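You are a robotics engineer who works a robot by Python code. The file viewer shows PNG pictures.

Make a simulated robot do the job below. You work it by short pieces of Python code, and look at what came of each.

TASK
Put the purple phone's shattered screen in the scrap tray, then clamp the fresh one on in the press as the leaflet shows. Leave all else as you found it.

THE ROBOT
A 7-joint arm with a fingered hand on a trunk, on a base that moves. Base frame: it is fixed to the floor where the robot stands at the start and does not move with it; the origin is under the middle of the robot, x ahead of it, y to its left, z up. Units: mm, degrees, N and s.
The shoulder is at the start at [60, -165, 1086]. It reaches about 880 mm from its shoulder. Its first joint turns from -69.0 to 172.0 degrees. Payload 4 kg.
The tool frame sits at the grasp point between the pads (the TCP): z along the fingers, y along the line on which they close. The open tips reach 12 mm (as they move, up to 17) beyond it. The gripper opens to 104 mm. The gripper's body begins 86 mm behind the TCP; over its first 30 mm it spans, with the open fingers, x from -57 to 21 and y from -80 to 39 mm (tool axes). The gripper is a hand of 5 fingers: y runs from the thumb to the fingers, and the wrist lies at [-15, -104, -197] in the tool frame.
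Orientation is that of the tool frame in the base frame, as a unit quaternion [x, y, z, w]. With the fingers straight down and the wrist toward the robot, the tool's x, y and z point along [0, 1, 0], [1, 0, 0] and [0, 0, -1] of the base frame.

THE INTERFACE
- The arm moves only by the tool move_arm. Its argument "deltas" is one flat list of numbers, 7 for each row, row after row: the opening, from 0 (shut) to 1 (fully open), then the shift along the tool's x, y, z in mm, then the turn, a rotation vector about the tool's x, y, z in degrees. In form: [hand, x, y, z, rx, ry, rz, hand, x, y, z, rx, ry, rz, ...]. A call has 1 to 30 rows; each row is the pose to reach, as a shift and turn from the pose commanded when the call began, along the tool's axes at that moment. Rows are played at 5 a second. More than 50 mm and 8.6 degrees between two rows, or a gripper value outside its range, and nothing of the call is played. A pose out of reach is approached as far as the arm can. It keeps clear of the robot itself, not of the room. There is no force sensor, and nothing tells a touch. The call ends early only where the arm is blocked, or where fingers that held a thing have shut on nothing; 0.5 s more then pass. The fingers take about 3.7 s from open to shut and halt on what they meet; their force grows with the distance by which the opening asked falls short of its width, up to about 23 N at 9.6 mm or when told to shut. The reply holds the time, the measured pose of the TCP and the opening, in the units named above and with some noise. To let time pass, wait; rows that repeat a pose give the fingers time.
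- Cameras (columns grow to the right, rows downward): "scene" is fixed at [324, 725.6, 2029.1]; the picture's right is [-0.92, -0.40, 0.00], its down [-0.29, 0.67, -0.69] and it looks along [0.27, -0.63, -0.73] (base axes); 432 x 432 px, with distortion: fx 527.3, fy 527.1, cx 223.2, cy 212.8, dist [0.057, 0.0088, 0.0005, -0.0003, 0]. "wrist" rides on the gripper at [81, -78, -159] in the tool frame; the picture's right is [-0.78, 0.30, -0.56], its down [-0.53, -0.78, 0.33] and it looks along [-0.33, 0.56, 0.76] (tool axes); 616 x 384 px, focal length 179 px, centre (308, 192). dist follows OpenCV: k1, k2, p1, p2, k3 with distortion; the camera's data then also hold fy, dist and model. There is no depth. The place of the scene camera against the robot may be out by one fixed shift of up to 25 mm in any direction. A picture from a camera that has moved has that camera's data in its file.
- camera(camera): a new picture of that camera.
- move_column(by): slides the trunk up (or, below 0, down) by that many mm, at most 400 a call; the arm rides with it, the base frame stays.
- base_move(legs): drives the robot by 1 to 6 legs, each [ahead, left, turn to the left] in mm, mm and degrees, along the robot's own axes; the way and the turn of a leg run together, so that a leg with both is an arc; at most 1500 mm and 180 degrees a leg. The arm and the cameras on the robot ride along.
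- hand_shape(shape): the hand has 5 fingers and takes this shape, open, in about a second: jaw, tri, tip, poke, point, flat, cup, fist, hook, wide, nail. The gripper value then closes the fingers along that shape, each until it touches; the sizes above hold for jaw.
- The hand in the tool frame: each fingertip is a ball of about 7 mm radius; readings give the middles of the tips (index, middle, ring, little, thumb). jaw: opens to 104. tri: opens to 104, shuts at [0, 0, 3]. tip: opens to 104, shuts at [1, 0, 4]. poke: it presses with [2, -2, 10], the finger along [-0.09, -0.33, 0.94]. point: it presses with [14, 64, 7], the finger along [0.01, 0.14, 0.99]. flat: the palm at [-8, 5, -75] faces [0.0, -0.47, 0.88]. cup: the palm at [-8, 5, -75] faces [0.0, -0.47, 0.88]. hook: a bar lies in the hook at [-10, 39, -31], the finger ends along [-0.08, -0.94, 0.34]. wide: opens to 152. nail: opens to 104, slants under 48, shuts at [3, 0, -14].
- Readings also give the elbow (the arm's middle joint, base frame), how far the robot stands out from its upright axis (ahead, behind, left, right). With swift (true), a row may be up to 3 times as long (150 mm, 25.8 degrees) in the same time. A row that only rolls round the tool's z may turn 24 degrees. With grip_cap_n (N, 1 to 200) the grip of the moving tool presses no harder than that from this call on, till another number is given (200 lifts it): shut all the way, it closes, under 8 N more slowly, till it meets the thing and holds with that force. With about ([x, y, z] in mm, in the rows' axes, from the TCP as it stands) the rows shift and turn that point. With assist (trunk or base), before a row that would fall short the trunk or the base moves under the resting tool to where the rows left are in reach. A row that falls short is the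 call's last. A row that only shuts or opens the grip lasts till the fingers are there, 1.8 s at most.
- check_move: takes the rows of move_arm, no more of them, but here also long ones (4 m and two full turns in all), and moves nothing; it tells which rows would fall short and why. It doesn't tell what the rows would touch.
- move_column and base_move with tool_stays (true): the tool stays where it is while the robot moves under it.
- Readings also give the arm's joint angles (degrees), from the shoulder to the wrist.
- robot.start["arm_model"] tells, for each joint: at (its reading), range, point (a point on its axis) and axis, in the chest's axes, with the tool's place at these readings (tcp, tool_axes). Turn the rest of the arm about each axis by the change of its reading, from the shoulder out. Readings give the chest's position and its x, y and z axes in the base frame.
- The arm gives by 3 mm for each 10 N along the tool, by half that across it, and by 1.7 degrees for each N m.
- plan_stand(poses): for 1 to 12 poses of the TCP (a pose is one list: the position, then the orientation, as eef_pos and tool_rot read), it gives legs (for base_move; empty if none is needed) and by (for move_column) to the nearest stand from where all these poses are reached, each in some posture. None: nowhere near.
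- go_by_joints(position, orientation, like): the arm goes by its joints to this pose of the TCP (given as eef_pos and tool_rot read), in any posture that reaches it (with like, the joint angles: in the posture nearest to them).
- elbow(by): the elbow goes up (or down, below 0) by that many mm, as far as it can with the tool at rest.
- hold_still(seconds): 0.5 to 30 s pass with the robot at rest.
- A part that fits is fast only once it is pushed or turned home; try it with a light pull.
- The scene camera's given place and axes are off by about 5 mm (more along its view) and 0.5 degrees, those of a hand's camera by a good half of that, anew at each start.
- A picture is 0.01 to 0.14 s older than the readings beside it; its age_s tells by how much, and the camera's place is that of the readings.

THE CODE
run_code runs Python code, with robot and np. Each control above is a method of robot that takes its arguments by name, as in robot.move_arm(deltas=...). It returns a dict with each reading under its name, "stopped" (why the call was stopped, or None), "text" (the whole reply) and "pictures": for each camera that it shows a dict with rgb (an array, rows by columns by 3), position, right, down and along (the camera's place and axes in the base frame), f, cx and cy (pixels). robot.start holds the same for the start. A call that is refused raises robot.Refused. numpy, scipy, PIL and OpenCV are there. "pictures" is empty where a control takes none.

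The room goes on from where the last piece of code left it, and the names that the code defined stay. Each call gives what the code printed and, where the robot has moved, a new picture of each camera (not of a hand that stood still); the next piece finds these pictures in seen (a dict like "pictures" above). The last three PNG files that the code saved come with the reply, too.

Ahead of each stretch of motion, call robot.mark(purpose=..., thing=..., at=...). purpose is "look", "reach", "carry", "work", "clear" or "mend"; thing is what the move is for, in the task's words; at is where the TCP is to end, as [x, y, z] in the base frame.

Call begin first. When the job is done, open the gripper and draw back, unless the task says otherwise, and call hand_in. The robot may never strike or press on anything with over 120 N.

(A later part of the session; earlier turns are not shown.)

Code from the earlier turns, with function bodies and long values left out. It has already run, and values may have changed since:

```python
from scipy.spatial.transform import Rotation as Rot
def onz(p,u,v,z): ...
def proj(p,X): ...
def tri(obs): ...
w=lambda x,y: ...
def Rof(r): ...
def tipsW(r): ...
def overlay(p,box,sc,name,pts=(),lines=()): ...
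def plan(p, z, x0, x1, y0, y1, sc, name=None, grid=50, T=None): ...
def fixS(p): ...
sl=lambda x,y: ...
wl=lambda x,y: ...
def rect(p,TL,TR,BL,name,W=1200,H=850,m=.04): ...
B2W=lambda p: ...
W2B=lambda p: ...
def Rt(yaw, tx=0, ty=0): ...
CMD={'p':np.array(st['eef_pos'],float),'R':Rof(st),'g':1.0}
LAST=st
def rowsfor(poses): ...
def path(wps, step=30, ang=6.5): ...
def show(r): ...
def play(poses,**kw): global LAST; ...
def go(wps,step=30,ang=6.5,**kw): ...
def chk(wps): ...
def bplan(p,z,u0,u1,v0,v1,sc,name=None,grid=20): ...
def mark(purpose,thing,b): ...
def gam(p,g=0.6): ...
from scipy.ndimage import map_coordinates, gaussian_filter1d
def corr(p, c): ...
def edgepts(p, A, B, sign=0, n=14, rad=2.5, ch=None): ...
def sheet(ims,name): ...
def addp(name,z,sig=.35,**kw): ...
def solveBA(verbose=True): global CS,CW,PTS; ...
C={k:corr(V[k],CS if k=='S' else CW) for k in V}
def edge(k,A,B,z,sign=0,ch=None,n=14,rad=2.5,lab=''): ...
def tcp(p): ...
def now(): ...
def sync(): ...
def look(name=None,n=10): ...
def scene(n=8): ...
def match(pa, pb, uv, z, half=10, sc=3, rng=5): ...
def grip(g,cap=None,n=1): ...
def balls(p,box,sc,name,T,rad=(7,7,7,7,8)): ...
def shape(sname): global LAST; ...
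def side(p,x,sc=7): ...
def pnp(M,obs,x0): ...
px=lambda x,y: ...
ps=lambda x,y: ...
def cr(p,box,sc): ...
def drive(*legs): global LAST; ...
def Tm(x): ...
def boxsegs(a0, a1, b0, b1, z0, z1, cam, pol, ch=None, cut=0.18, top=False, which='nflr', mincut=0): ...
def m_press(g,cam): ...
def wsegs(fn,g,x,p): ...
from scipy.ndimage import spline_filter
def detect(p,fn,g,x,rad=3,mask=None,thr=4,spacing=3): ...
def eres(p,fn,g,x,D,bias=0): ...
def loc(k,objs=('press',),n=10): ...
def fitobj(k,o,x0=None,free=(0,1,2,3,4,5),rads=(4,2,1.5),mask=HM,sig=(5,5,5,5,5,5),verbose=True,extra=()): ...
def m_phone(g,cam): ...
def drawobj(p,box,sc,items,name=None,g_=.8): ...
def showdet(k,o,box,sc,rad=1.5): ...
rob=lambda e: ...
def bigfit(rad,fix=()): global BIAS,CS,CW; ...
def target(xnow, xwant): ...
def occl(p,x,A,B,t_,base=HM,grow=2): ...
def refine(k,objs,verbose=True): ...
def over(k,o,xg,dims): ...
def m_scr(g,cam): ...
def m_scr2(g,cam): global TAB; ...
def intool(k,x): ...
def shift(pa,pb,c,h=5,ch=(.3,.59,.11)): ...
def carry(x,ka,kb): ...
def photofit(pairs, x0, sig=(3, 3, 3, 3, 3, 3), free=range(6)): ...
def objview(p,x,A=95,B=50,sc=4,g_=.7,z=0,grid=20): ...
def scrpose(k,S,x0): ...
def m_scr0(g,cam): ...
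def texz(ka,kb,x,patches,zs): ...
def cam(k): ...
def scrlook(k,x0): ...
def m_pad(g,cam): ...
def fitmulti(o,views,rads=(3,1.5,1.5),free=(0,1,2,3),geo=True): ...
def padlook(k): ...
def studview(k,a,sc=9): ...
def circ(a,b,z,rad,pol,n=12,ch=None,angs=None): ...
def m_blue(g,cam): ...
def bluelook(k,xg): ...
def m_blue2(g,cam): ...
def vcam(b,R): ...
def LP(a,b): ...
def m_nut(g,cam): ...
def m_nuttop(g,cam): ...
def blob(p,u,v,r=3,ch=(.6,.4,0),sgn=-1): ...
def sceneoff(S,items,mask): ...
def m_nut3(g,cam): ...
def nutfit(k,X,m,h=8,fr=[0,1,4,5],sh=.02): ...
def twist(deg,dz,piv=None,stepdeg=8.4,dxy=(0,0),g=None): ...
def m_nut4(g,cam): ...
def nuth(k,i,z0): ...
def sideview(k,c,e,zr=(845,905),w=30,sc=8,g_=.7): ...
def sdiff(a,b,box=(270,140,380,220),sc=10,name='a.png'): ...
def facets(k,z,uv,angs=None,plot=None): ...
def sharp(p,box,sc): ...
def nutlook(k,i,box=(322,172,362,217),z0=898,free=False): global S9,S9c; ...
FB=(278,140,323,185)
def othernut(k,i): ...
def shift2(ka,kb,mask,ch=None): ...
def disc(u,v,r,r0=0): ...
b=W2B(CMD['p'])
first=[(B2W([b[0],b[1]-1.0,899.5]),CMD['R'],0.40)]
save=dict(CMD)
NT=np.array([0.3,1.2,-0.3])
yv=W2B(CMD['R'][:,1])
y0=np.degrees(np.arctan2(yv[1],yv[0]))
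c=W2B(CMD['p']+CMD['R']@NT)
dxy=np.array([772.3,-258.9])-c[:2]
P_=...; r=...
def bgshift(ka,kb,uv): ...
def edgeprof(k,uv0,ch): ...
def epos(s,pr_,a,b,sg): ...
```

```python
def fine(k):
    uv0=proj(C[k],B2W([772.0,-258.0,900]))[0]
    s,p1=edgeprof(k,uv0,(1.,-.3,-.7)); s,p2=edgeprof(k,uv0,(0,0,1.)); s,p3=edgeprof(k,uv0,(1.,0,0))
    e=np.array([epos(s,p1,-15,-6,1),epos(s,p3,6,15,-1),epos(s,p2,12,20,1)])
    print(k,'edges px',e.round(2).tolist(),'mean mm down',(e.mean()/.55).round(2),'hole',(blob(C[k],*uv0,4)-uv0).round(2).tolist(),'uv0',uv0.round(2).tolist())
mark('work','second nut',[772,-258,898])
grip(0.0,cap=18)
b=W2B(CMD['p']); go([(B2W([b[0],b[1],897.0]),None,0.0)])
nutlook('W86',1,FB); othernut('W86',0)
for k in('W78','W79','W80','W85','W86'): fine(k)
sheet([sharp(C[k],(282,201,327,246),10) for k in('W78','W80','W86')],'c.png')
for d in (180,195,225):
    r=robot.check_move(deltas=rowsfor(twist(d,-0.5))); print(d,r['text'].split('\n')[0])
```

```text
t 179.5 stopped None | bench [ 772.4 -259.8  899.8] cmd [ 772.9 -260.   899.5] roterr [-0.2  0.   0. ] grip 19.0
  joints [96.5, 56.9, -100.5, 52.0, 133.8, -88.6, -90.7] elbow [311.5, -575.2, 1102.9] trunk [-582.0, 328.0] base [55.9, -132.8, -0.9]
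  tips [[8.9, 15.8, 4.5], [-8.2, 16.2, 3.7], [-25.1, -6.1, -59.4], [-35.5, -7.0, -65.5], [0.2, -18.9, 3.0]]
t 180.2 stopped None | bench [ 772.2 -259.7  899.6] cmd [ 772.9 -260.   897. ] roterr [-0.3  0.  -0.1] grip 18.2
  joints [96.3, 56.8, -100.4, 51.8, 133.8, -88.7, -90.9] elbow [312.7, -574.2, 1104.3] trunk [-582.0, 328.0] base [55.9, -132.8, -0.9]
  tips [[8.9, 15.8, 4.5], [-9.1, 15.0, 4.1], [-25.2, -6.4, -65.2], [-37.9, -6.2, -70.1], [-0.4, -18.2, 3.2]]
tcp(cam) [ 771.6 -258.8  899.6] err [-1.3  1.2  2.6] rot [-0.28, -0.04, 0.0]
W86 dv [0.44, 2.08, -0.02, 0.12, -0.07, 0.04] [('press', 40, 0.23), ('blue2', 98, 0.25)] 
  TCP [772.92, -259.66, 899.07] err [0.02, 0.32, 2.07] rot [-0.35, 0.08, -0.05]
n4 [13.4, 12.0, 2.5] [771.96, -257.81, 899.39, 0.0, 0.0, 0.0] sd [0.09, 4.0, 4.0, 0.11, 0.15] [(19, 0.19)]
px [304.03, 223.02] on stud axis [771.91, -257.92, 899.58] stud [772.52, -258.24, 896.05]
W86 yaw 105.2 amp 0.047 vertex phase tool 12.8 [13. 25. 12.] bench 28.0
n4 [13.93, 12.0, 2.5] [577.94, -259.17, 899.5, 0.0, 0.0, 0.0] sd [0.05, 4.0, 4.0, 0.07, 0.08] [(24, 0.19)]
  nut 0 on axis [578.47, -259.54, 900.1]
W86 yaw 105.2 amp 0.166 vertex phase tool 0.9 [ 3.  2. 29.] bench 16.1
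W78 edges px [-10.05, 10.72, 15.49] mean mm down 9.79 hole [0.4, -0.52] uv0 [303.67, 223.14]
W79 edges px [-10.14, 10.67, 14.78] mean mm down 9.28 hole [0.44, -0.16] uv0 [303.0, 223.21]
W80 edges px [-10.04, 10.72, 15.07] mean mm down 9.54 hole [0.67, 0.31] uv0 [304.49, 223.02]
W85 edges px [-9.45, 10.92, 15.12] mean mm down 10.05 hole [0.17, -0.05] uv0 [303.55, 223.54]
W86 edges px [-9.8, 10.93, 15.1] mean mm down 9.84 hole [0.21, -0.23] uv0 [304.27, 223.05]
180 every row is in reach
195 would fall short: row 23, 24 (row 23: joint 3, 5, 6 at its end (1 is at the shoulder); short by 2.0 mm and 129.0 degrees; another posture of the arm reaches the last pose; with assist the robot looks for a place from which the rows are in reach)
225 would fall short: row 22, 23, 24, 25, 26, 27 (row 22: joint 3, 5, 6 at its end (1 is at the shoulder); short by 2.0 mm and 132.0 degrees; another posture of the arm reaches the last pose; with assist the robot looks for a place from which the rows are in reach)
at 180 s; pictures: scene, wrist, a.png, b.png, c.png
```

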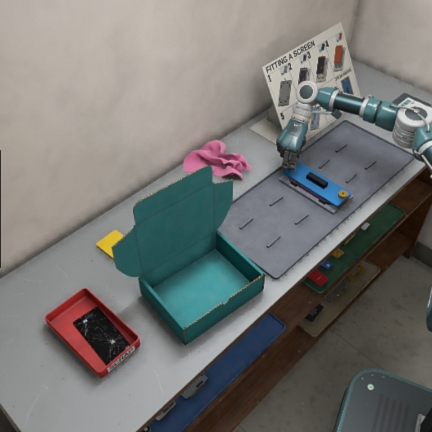

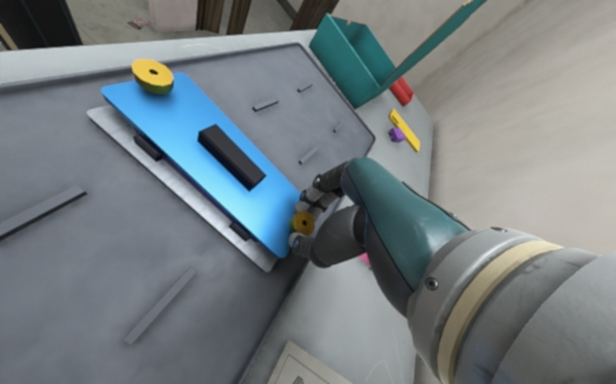

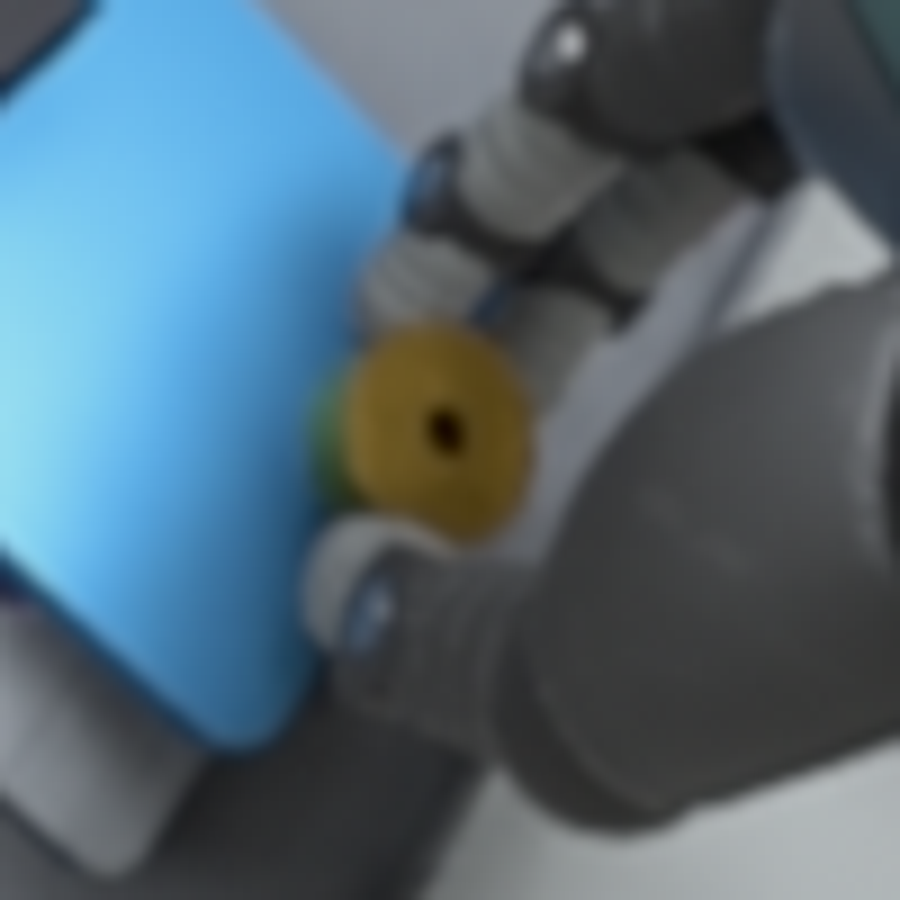

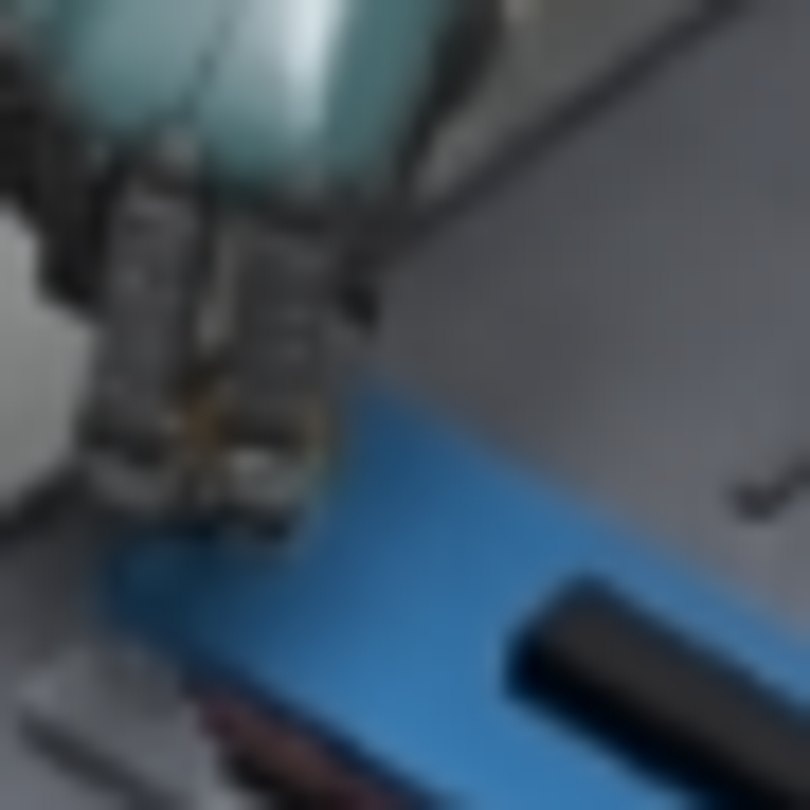

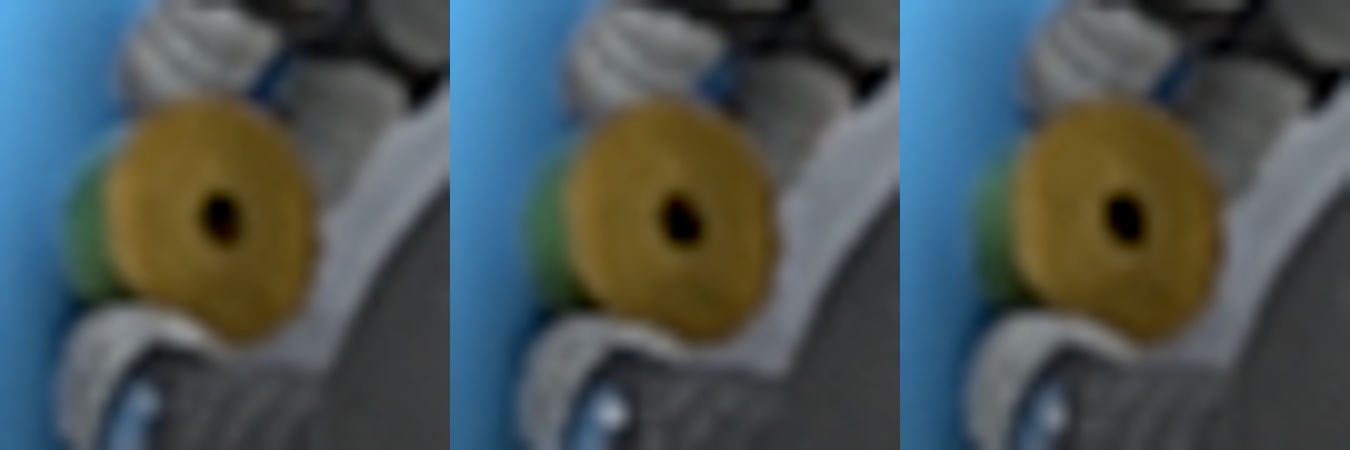

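```python
NT=np.array([0.3,1.2,-0.3])
PIV={1:([-105,-30,105],[771.7,771.8,772.3],[-260.8,-260.5,-258.9])}
def npose(i,yaw,z,g):
    ys,us,vs=PIV[i]; R=Rt(yaw,-1,.5); c=B2W([np.interp(yaw,ys,us),np.interp(yaw,ys,vs),0]); p=c-R@NT; p[2]=z; return (p,R,g)
def cyaw():
    yv=W2B(CMD['R'][:,1]); return np.degrees(np.arctan2(yv[1],yv[0]))
def sweep(i,y1,z1,g,sd):
    y0=cyaw(); z0=CMD['p'][2]; n=int(np.ceil(abs(y1-y0)/sd-.05)); return [npose(i,y0+(y1-y0)*j/n,z0+(z1-z0)*j/n,g) for j in range(1,n+1)]
def okrows(P_):
    r=robot.check_move(deltas=rowsfor(P_)); ok=r['text'].startswith('every')
    if not ok: print(r['text'].split('\n')[0])
    return ok
def lag(): return Rot.from_matrix(CMD['R'].T@Rof(LAST)).as_rotvec(degrees=True)[2]
def stroke(i,ys,zs):
    for y,z in zip(ys,zs):
        P_=sweep(i,y,z,0.0,12)
        if not okrows(P_): return 'short'
        r=play(P_)
        if r['stopped']: return 'stopped'
        if lag()<-0.5: print('LAG',lag()); return 'tight'
    return 'free'
def windback(i,ys,z):
    grip(0.38)
    for y in ys:
        P_=sweep(i,y,z,0.38,15)
        if not okrows(P_): return False
        if play(P_)['stopped']: return False
    return True
res=stroke(1,(-39,-105),(897,897)); print(res)
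if res=='free':
    if windback(1,(-30,105),898.5):
        nutlook('W87',1,FB); othernut('W87',0); fine('W85'); fine('W87')
        sheet([sharp(C[k],(282,201,327,246),14) for k in('W85','W87')],'c.png')
```

```text
t 183.0 stopped None | bench [ 770.8 -259.3  898. ] cmd [ 770.7 -260.   897. ] roterr [-0.5 -0.1 -0.1] grip 17.9
  joints [110.9, 61.9, -116.0, 99.0, 59.8, -85.2, 98.8] elbow [276.2, -591.6, 1139.3] trunk [-582.0, 328.0] base [55.9, -132.8, -0.9]
  tips [[10.3, 15.3, 4.8], [-9.1, 15.0, 4.1], [-25.2, -4.9, -66.3], [-36.7, -4.7, -70.5], [-0.4, -18.2, 3.2]]
t 184.5 stopped None | bench [ 770.5 -259.5  898.4] cmd [ 771.7 -259.6  897. ] roterr [-0.1  0.1 -0. ] grip 17.9
  joints [105.0, 42.0, -116.1, 67.6, 84.6, -111.4, 145.1] elbow [369.6, -514.8, 1147.1] trunk [-582.0, 328.0] base [55.9, -132.8, -0.9]
  tips [[10.3, 15.3, 4.8], [-8.2, 14.8, 4.1], [-25.2, -4.9, -66.3], [-36.7, -4.7, -70.5], [-0.4, -18.2, 3.2]]
free
t 186.2 stopped None | bench [ 771.9 -259.5  897.8] cmd [ 771.7 -259.6  897. ] roterr [ 0.1  0.2 -0.3] grip 39.6
  joints [105.0, 42.1, -116.1, 67.6, 84.6, -111.2, 144.9] elbow [364.0, -516.6, 1146.3] trunk [-582.0, 328.0] base [56.0, -132.8, -0.9]
  tips [[8.9, 27.7, 4.0], [-8.0, 26.0, 3.7], [-25.0, -7.8, -57.0], [-36.6, -8.3, -62.0], [0.4, -28.3, 2.8]]
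t 187.7 stopped None | bench [ 770.5 -261.2  898.3] cmd [ 770.6 -260.2  898.5] roterr [-0.2 -0.3 -0.2] grip 39.6
  joints [115.2, 64.0, -120.8, 101.0, 60.2, -78.3, 91.2] elbow [263.4, -596.8, 1146.8] trunk [-582.0, 328.0] base [55.9, -132.8, -0.9]
  tips [[8.9, 27.7, 4.0], [-8.0, 26.0, 3.7], [-25.1, -7.0, -56.0], [-36.5, -8.0, -61.2], [0.4, -28.3, 2.8]]
t 190.0 stopped None | bench [ 772.2 -260.5  899.2] cmd [ 772.9 -260.   898.5] roterr [-0.  -0.3 -0.2] grip 39.6
  joints [99.2, 56.9, -106.1, 52.5, 137.0, -87.2, -92.1] elbow [307.1, -573.2, 1115.2] trunk [-582.0, 328.0] base [55.9, -132.8, -0.9]
  tips [[8.9, 27.7, 4.0], [-8.0, 26.0, 3.7], [-25.1, -7.0, -56.0], [-36.5, -8.0, -61.2], [0.4, -28.3, 2.8]]
tcp(cam) [ 772.3 -260.3  899.3] err [-0.6 -0.3  0.8] rot [-0.21, -0.3, -0.13]
W87 dv [-0.07, 0.6, 0.47, 0.16, -0.08, 0.04] [('press', 41, 0.16), ('blue2', 97, 0.24)] 
  TCP [772.17, -260.15, 898.65] err [-0.72, -0.18, 0.15] rot [-0.3, -0.17, -0.22]
n4 [13.38, 12.0, 2.5] [771.64, -257.68, 898.97, 0.0, 0.0, 0.0] sd [0.09, 4.0, 4.0, 0.11, 0.13] [(19, 0.14)]
px [304.58, 222.89] on stud axis [771.61, -257.77, 899.1] stud [772.52, -258.24, 896.05]
W87 yaw 105.4 amp 0.057 vertex phase tool 14.7 [17. 14. 13.] bench 0.1
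n4 [13.93, 12.0, 2.5] [577.95, -259.11, 899.5, 0.0, 0.0, 0.0] sd [0.06, 4.0, 4.0, 0.08, 0.09] [(24, 0.23)]
  nut 0 on axis [578.49, -259.5, 900.1]
W87 yaw 105.4 amp 0.148 vertex phase tool 29.2 [ 2. 28. 28.] bench 14.5
W85 edges px [-9.45, 10.92, 15.12] mean mm down 10.05 hole [0.17, -0.05] uv0 [303.55, 223.54]
W87 edges px [-8.83, 11.06, 15.46] mean mm down 10.73 hole [-0.02, -0.05] uv0 [305.19, 223.11]
at 190 s; pictures: scene, wrist, a.png, b.png, c.png
```

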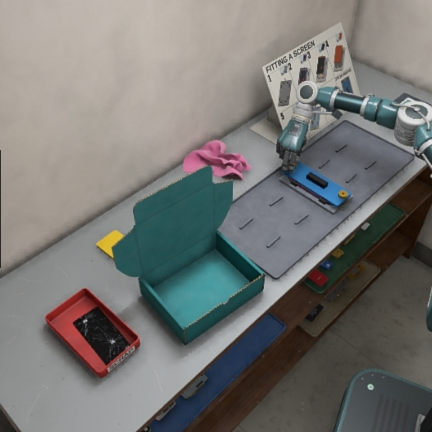

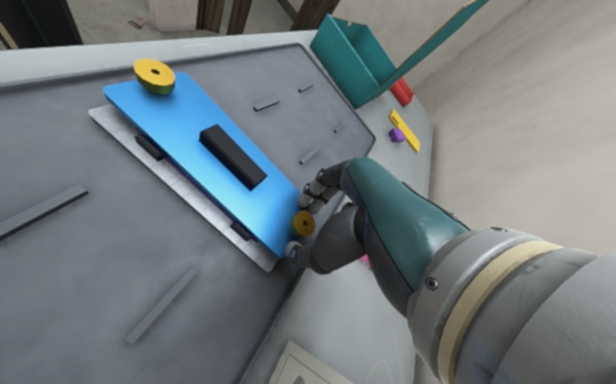

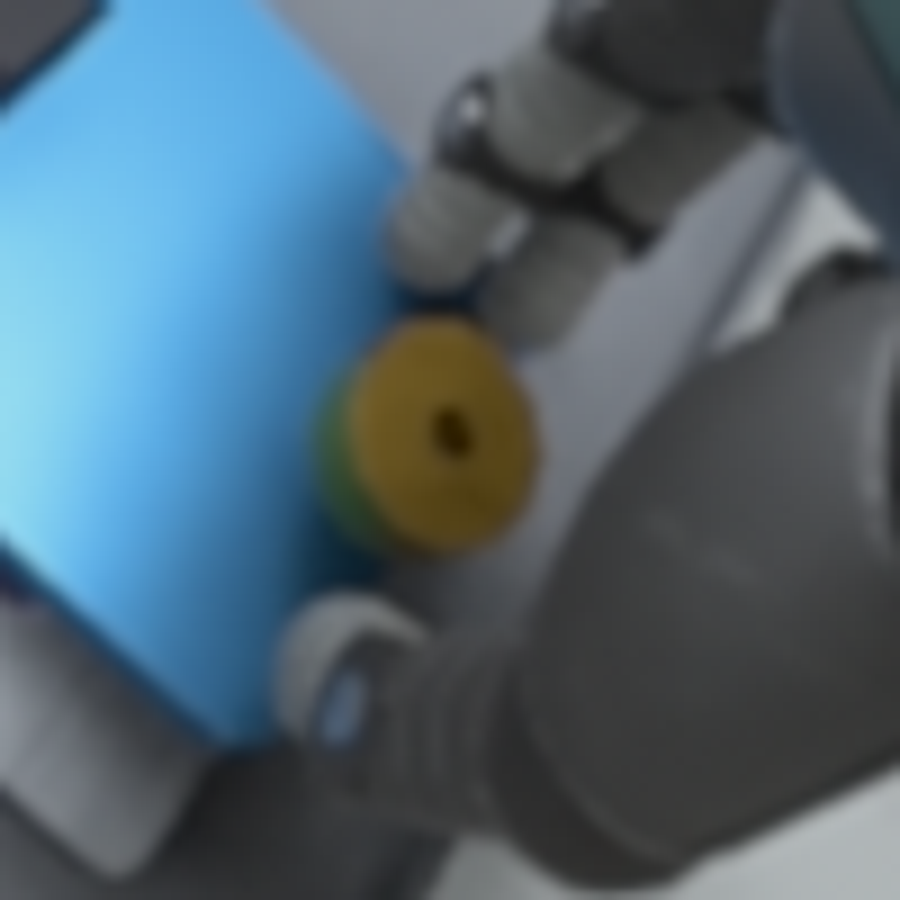

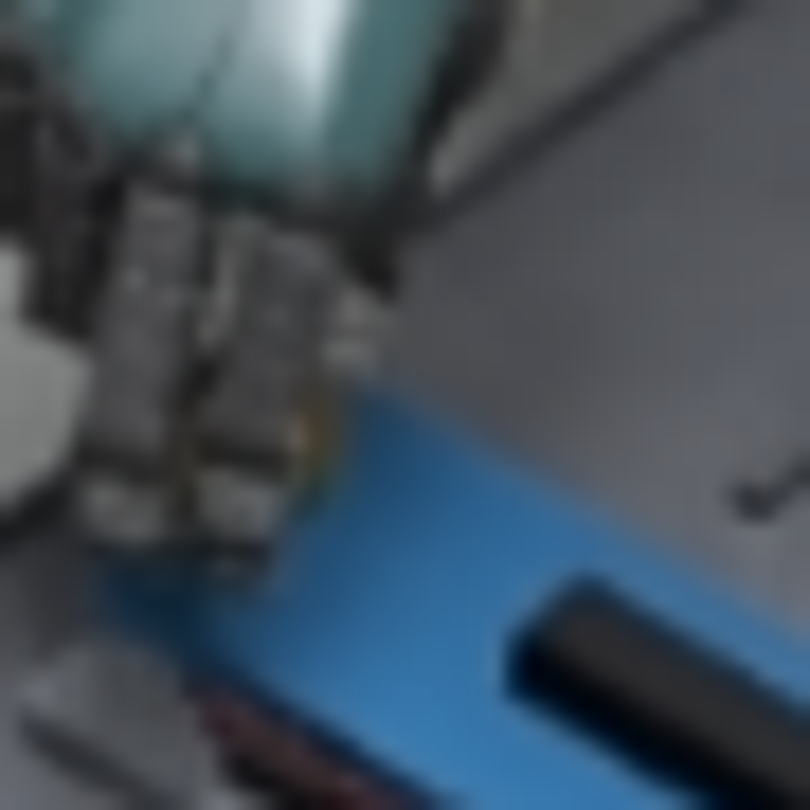

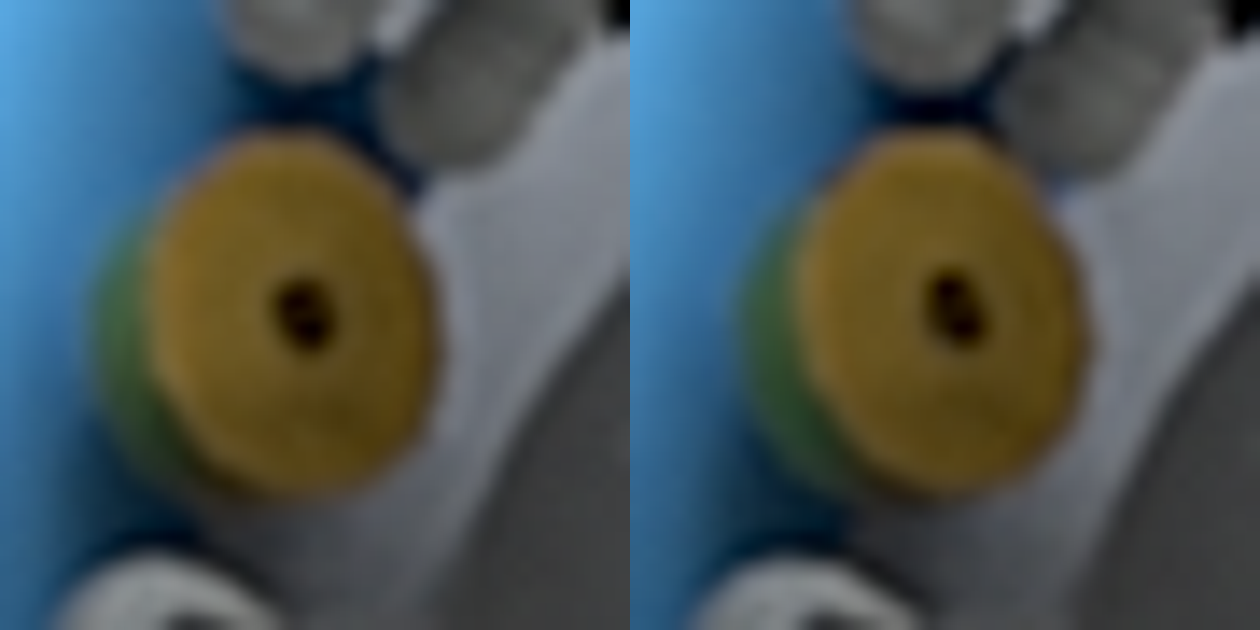

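```python
def cycle2(k,prev):
    grip(0.0,cap=18)
    res=stroke(1,(-15,-105),(897.5,897.2)); print(res)
    if res=='free':
        if windback(1,(-30,105),898.3):
            nutlook(k,1,FB); othernut(k,0); fine(prev); fine(k)
            sheet([sharp(C[q],(282,201,327,246),14) for q in(prev,k)],'c.png')
    else: nutlook(k,1,FB)
    return res
PIV[1]=([-105,-30,105],[771.7,771.8,772.7],[-260.8,-260.5,-258.5])
cycle2('W88','W87')
```

```text
t 191.7 stopped None | bench [ 773.3 -260.4  898.4] cmd [ 772.9 -260.   898.5] roterr [-0.  -0.1 -0.1] grip 19.9
  joints [99.2, 56.7, -106.1, 52.3, 137.0, -87.2, -92.0] elbow [313.1, -573.5, 1114.4] trunk [-582.0, 328.0] base [55.9, -132.8, -0.9]
  tips [[8.8, 17.2, 3.9], [-8.7, 16.3, 3.6], [-23.9, -6.7, -60.7], [-35.5, -8.9, -66.6], [-0.5, -17.9, 2.5]]
t 194.2 stopped None | bench [ 770.6 -260.4  898.3] cmd [ 770.7 -260.3  897.5] roterr [-0.1  0.5  0. ] grip 20.4
  joints [116.2, 68.9, -121.1, 102.7, 60.2, -68.4, 76.6] elbow [236.7, -609.1, 1138.6] trunk [-582.0, 328.0] base [56.0, -132.8, -0.9]
  tips [[8.8, 17.2, 3.9], [-7.9, 15.8, 4.0], [-25.2, -5.6, -65.6], [-36.1, -6.0, -71.1], [0.1, -18.2, 2.3]]
t 196.3 stopped None | bench [ 770.2 -259.7  897.4] cmd [ 771.7 -259.6  897.2] roterr [ 0.1 -0.1  0.1] grip 20.8
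  joints [104.2, 42.2, -114.6, 67.2, 84.0, -112.2, 144.9] elbow [368.0, -516.4, 1142.3] trunk [-582.0, 328.0] base [55.9, -132.8, -0.9]
  tips [[8.7, 16.4, 2.6], [-8.0, 15.0, 4.0], [-25.2, -5.6, -65.6], [-36.1, -6.0, -71.1], [0.3, -19.2, 2.5]]
free
t 197.8 stopped None | bench [ 770.4 -260.1  897.5] cmd [ 771.7 -259.6  897.2] roterr [ 0.2 -0.1 -0. ] grip 40.4
  joints [104.2, 42.2, -114.6, 67.2, 83.9, -112.1, 144.8] elbow [368.0, -516.4, 1142.3] trunk [-582.0, 328.0] base [56.0, -132.8, -0.9]
  tips [[8.4, 26.4, 4.3], [-9.6, 25.9, 3.9], [-24.8, -6.7, -57.4], [-36.9, -7.5, -63.1], [-0.3, -28.8, 2.9]]
t 199.3 stopped None | bench [ 769.6 -260.   900.1] cmd [ 770.6 -260.2  898.3] roterr [-0.1 -0.3  0.1] grip 40.4
  joints [115.4, 63.8, -120.8, 100.9, 60.4, -78.5, 91.3] elbow [263.1, -597.6, 1148.5] trunk [-582.0, 328.0] base [55.9, -132.8, -0.9]
  tips [[8.1, 26.0, 4.1], [-9.6, 25.9, 3.9], [-25.2, -7.0, -55.7], [-35.9, -8.6, -61.9], [-0.3, -28.8, 2.9]]
t 201.6 stopped None | bench [ 773.  -258.9  898.8] cmd [ 773.3 -259.6  898.3] roterr [-0.3  0.  -0.1] grip 40.4
  joints [97.7, 56.8, -103.3, 51.9, 135.8, -88.1, -91.4] elbow [309.4, -574.8, 1109.5] trunk [-582.0, 328.0] base [56.0, -132.8, -0.9]
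  tips [[8.1, 26.0, 4.1], [-9.6, 25.9, 3.9], [-25.2, -7.0, -55.7], [-35.9, -8.6, -61.9], [-0.3, -28.8, 2.9]]
tcp(cam) [ 772.4 -258.9  899.4] err [-0.9  0.7  1.1] rot [-0.37, 0.06, -0.0]
W88 dv [0.53, 1.0, 1.1, 0.18, -0.03, 0.03] [('press', 42, 0.23), ('blue2', 98, 0.23)] 
  TCP [773.16, -258.15, 898.62] err [-0.13, 1.43, 0.32] rot [-0.51, 0.15, -0.09]
n4 [13.39, 12.0, 2.5] [771.43, -258.09, 898.96, 0.0, 0.0, 0.0] sd [0.09, 4.0, 4.0, 0.12, 0.14] [(19, 0.17)]
px [302.7, 223.71] on stud axis [771.59, -257.76, 898.45] stud [772.52, -258.24, 896.05]
W88 yaw 105.2 amp 0.074 vertex phase tool 12.9 [15.  9. 15.] bench 28.1
n4 [13.89, 12.0, 2.5] [578.11, -259.24, 899.5, 0.0, 0.0, 0.0] sd [0.05, 4.0, 4.0, 0.07, 0.09] [(24, 0.2)]
  nut 0 on axis [578.5, -259.5, 899.92]
W88 yaw 105.2 amp 0.155 vertex phase tool 0.2 [ 3.  0. 29.] bench 15.4
W87 edges px [-8.83, 11.06, 15.46] mean mm down 10.73 hole [-0.02, -0.05] uv0 [305.19, 223.11]
W88 edges px [-8.85, 11.63, 15.87] mean mm down 11.3 hole [-0.5, 0.47] uv0 [303.63, 223.8]
at 202 s; pictures: scene, wrist, a.png, b.png, c.png
```

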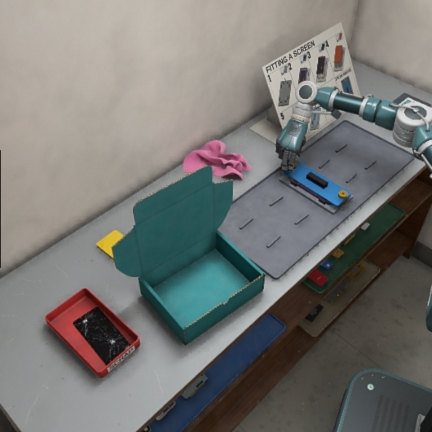

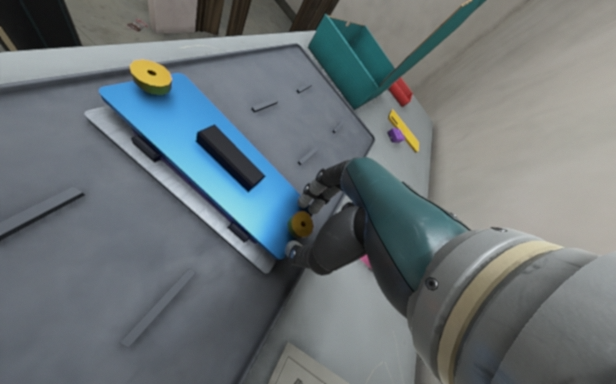

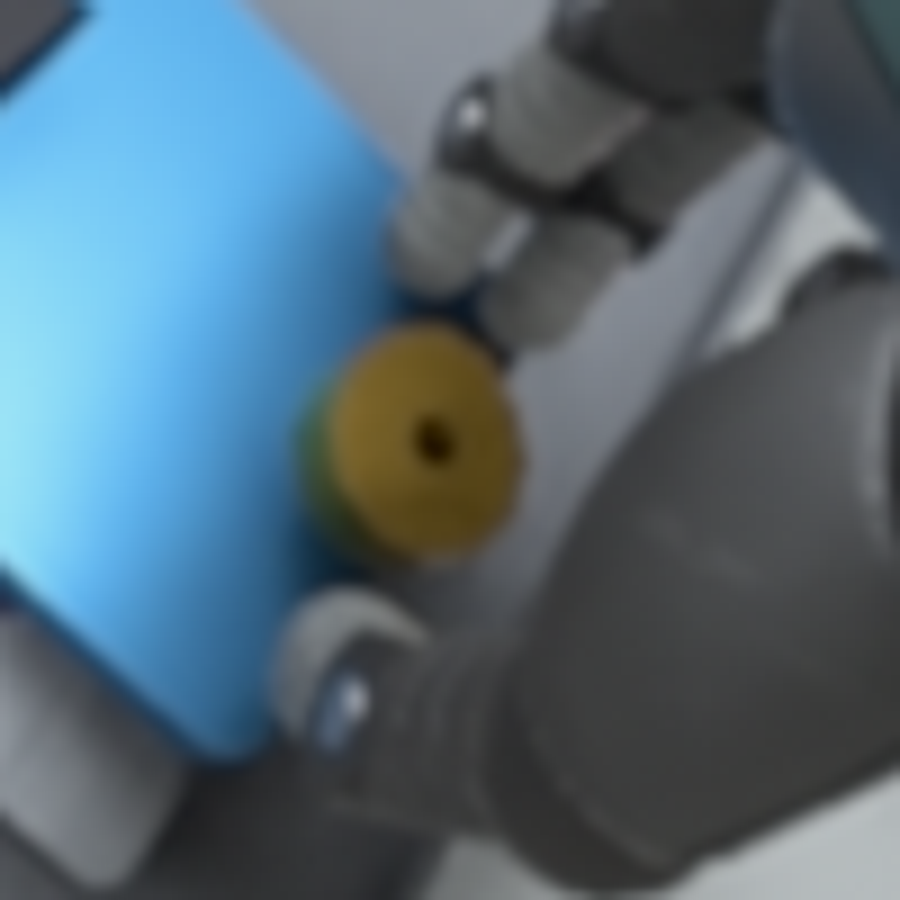

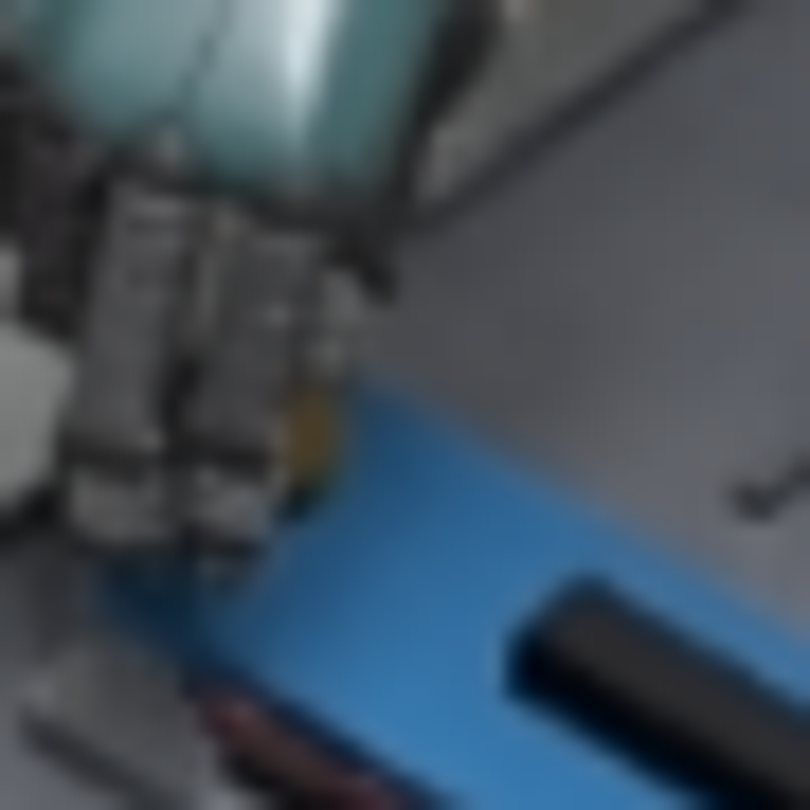

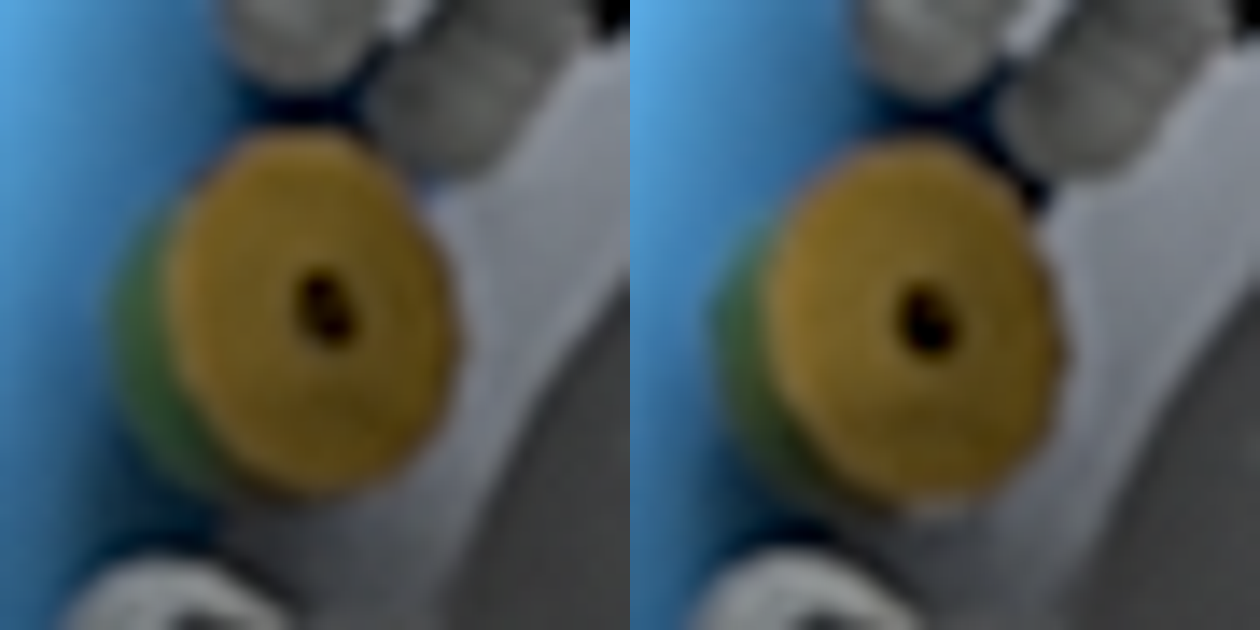

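```python
PIV[1]=([-105,-30,105],[771.9,772.0,772.5],[-260.8,-260.5,-258.8])
cycle2('W89','W88')
```

```text
t 203.3 stopped None | bench [ 772.4 -259.9  899.2] cmd [ 773.3 -259.6  898.3] roterr [-0.3  0.1  0.1] grip 21.3
  joints [97.7, 56.7, -103.4, 51.9, 135.7, -88.0, -91.3] elbow [309.3, -576.4, 1109.8] trunk [-582.0, 328.0] base [55.9, -132.8, -0.9]
  tips [[8.7, 16.8, 3.8], [-9.1, 16.0, 2.5], [-24.9, -7.3, -60.2], [-36.1, -8.2, -65.4], [-0.3, -19.1, 1.4]]
t 205.8 stopped None | bench [ 770.  -260.6  898.2] cmd [ 770.8 -260.3  897.5] roterr [ 0.  -0.1  0.1] grip 20.4
  joints [117.1, 68.6, -122.1, 102.5, 60.7, -68.5, 76.6] elbow [238.6, -607.5, 1140.6] trunk [-582.0, 328.0] base [55.9, -132.7, -0.9]
  tips [[8.7, 16.8, 3.8], [-10.2, 15.4, 3.1], [-24.4, -5.2, -65.0], [-36.3, -6.5, -69.8], [0.5, -17.4, 1.5]]
t 208.0 stopped None | bench [ 771.3 -260.   897.9] cmd [ 771.9 -259.6  897.2] roterr [ 0.  -0.2  0.2] grip 20.2
  joints [105.5, 41.6, -117.3, 66.8, 85.8, -111.0, 144.8] elbow [369.4, -513.7, 1145.7] trunk [-582.0, 328.0] base [55.9, -132.7, -0.9]
  tips [[9.0, 15.9, 3.8], [-10.2, 15.4, 3.1], [-25.2, -4.2, -64.9], [-36.3, -6.5, -69.8], [-1.0, -18.5, 2.0]]
free
t 209.5 stopped None | bench [ 770.8 -260.3  896.2] cmd [ 771.9 -259.6  897.2] roterr [-0.  -0.3 -0. ] grip 40.5
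  joints [105.6, 41.6, -117.3, 66.9, 85.6, -111.0, 144.6] elbow [371.6, -514.9, 1147.2] trunk [-582.0, 328.0] base [55.9, -132.8, -0.9]
  tips [[8.9, 25.4, 3.8], [-9.2, 26.2, 3.1], [-24.7, -6.6, -55.9], [-36.9, -7.6, -65.0], [1.3, -27.3, 2.8]]
t 211.1 stopped None | bench [ 770.3 -261.7  899.3] cmd [ 770.8 -260.2  898.3] roterr [-0.1 -0.  -0.3] grip 40.5
  joints [115.9, 63.9, -121.8, 101.1, 60.3, -77.7, 91.6] elbow [259.1, -597.5, 1148.7] trunk [-582.0, 328.0] base [55.9, -132.8, -0.9]
  tips [[8.9, 25.4, 3.8], [-9.2, 26.2, 3.1], [-25.1, -7.3, -55.4], [-36.4, -8.8, -61.6], [1.3, -27.3, 2.8]]
t 213.3 stopped None | bench [ 771.6 -259.2  900.4] cmd [ 773.1 -259.9  898.3] roterr [-0.3  0.   0. ] grip 40.5
  joints [99.6, 56.7, -106.8, 52.0, 137.7, -87.4, -92.1] elbow [308.1, -572.8, 1115.2] trunk [-582.0, 328.0] base [56.0, -132.7, -0.9]
  tips [[8.9, 25.4, 3.8], [-9.2, 26.2, 3.1], [-25.1, -7.3, -55.4], [-36.4, -8.8, -61.6], [1.3, -27.3, 2.8]]
tcp(cam) [ 773.  -259.2  899.1] err [-0.1  0.7  0.8] rot [-0.38, -0.08, -0.06]
W89 dv [-0.04, 0.7, 0.07, 0.14, -0.06, 0.11] [('press', 42, 0.24), ('blue2', 98, 0.24)] 
  TCP [772.92, -259.33, 898.76] err [-0.18, 0.55, 0.46] rot [-0.49, 0.07, -0.07]
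n4 [13.27, 12.0, 2.5] [771.03, -258.44, 899.1, 0.0, 0.0, 0.0] sd [0.09, 4.0, 4.0, 0.11, 0.14] [(19, 0.11)]
px [302.99, 223.07] on stud axis [771.44, -257.69, 897.91] stud [772.52, -258.24, 896.05]
W89 yaw 105.2 amp 0.045 vertex phase tool 15.6 [18.  9. 17.] bench 0.9
n4 [13.88, 12.0, 2.5] [578.1, -259.26, 899.5, 0.0, 0.0, 0.0] sd [0.05, 4.0, 4.0, 0.08, 0.09] [(24, 0.2)]
  nut 0 on axis [578.47, -259.54, 899.93]
W89 yaw 105.2 amp 0.16 vertex phase tool 0.2 [ 3. 30. 28.] bench 15.4
W88 edges px [-8.85, 11.63, 15.87] mean mm down 11.3 hole [-0.5, 0.47] uv0 [303.63, 223.8]
W89 edges px [-8.29, 11.91, 16.14] mean mm down 11.98 hole [-0.78, 0.17] uv0 [304.27, 223.21]
at 213 s; pictures: scene, wrist, a.png, b.png, c.png
```

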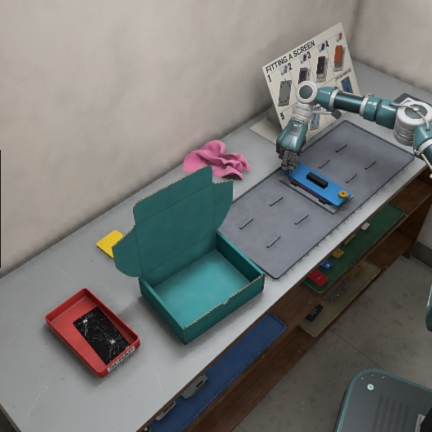

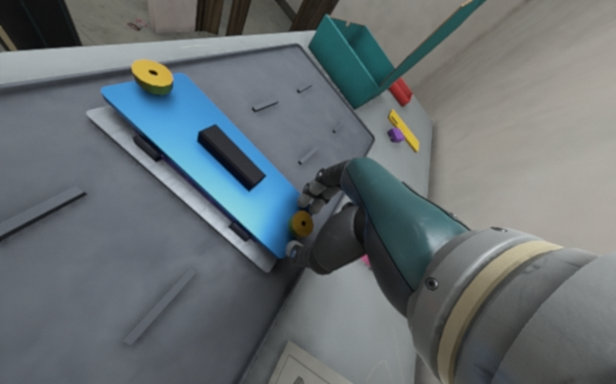

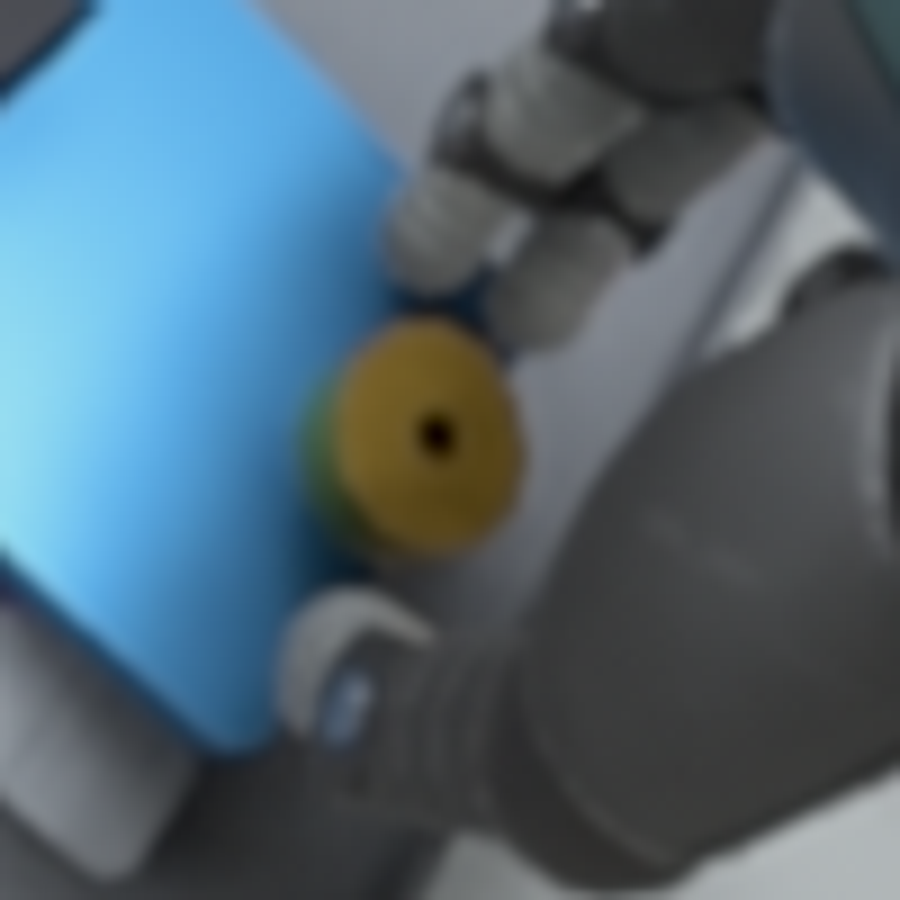

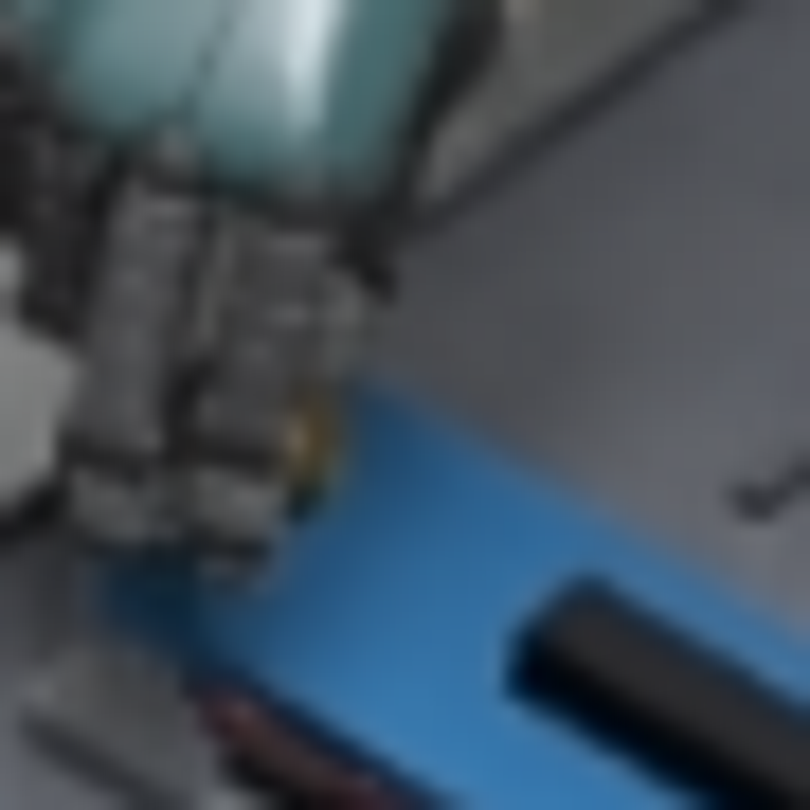

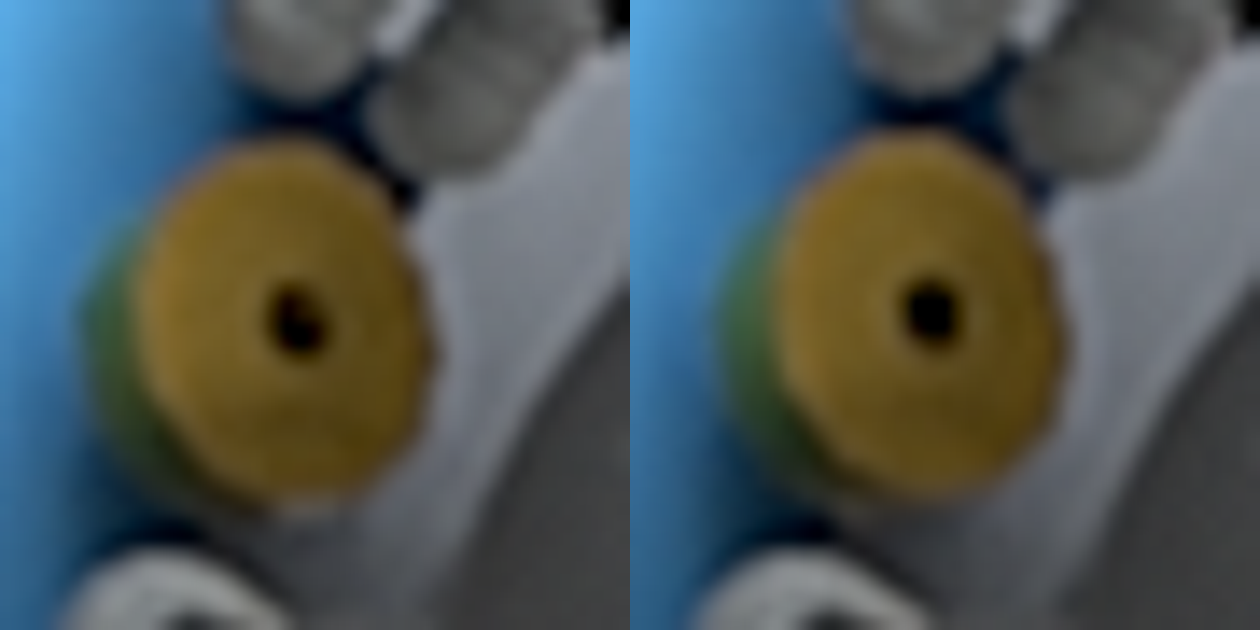

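```python
b=W2B(CMD['p']); go([(B2W([b[0]-.2,b[1],897.6]),None,0.34)])
grip(0.0,cap=18)
res=stroke(1,(9,-105),(897.0,896.8)); print(res)
if res=='free':
    for y in (-165,-150,-135,-120): print(y,okrows(sweep(1,y,896.8,0.0,12)))
nutlook('W90',1,FB); print(LAST['text'])
```

```text
t 214.2 stopped None | bench [ 772.4 -258.8  897.8] cmd [ 772.9 -259.9  897.6] roterr [-0.2  0.1  0.1] grip 36.0
  joints [99.5, 56.6, -106.8, 52.2, 137.6, -87.1, -91.8] elbow [308.1, -572.8, 1115.2] trunk [-582.0, 328.0] base [55.9, -132.8, -0.9]
  tips [[9.3, 24.7, 4.4], [-8.8, 25.1, 5.1], [-25.1, -7.3, -55.4], [-36.9, -8.6, -61.5], [-0.2, -25.0, 2.7]]
t 216.2 stopped None | bench [ 772.7 -259.   897.6] cmd [ 772.9 -259.9  897.6] roterr [-0.2  0.   0.1] grip 20.4
  joints [99.5, 56.7, -106.8, 52.2, 137.5, -87.1, -91.8] elbow [310.4, -573.6, 1113.5] trunk [-582.0, 328.0] base [55.9, -132.8, -0.9]
  tips [[9.2, 17.2, 2.7], [-9.1, 16.1, 3.3], [-25.4, -7.4, -64.4], [-35.9, -7.2, -69.2], [0.1, -17.9, 2.7]]
t 218.4 stopped None | bench [ 770.5 -259.5  896.9] cmd [ 771.  -260.5  897. ] roterr [-0.1  0.1 -0.2] grip 19.4
  joints [116.7, 73.9, -120.8, 100.6, 70.0, -54.1, 45.8] elbow [210.8, -620.8, 1125.1] trunk [-582.0, 328.0] base [55.9, -132.8, -0.9]
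  tips [[8.2, 17.7, 3.9], [-9.4, 16.1, 4.0], [-25.5, -4.6, -66.3], [-37.0, -6.2, -70.0], [-0.2, -17.3, 2.6]]
t 220.8 stopped None | bench [ 770.7 -258.7  897.2] cmd [ 771.9 -259.6  896.8] roterr [-0.2  0.  -0. ] grip 19.4
  joints [104.6, 42.1, -115.2, 67.5, 84.4, -112.0, 145.1] elbow [366.9, -516.0, 1143.7] trunk [-582.0, 328.0] base [55.9, -132.8, -0.9]
  tips [[7.9, 17.1, 3.4], [-8.1, 16.4, 4.7], [-25.5, -4.6, -66.3], [-37.0, -6.2, -70.0], [0.1, -18.7, 3.4]]
free
would fall short: row 5 (row 5: joint 3, 6 at its end (1 is at the shoulder); short by 2.0 mm and 9.0 degrees; the last pose is in reach with the trunk moved by 50.0 mm; with assist the robot looks for a place from which the rows are in reach)
-165 False
-150 True
-135 True
-120 True
tcp(cam) [ 770.8 -258.4  897. ] err [-1.1  1.1  0.2] rot [-0.15, -0.03, 0.14]
W90 dv [-1.03, 1.43, -1.35, -0.06, -0.03, 0.03] [('press', 32, 0.12), ('blue2', 9, 0.41)] 
  TCP [771.87, -256.26, 896.86] err [-0.05, 3.31, 0.06] rot [-0.09, -0.0, 0.19]
n4 [13.34, 12.0, 2.5] [771.73, -258.29, 897.19, 0.0, 0.0, 0.0] sd [0.16, 4.0, 4.0, 0.2, 0.2] [(17, 0.18)]
px [304.05, 223.07] on stud axis [772.32, -257.92, 898.16] stud [772.52, -258.24, 896.05]
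W90 yaw -105.0 amp 0.122 vertex phase tool 12.1 [13. 22. 11.] bench 27.1
time: 220.8
eef_pos: [623.2, -522.1, 897.2]
tool_rot: [0.95, -0.312, 0.001, 0.011]
grip_width: 19.4
shape: tri
fingertips: [[7.9, 17.1, 3.4], [-8.1, 16.4, 4.7], [-25.5, -4.6, -66.3], [-37.0, -6.2, -70.0], [0.1, -18.7, 3.4]]
joint angles: [104.6, 42.1, -115.2, 67.5, 84.4, -112.0, 145.1]
elbow: [366.9, -516.0, 1143.7]
joints allow a turn about the tool's z of: [50.0, -250.0]
trunk travel left (down, up): [-582.0, 328.0]
robot x, y, heading: [55.9, -132.8, -0.9]
stands out: [682.0, 240.0, 240.0, 458.0]
chest position: [58.0, -136.6, 1087.2]
chest axes: [[0.9999, -0.0135, -0.0036], [0.0135, 0.9999, 0.0035], [0.0035, -0.0036, 1.0]]
at 221 s; pictures: scene, wrist, a.png, b.png
```

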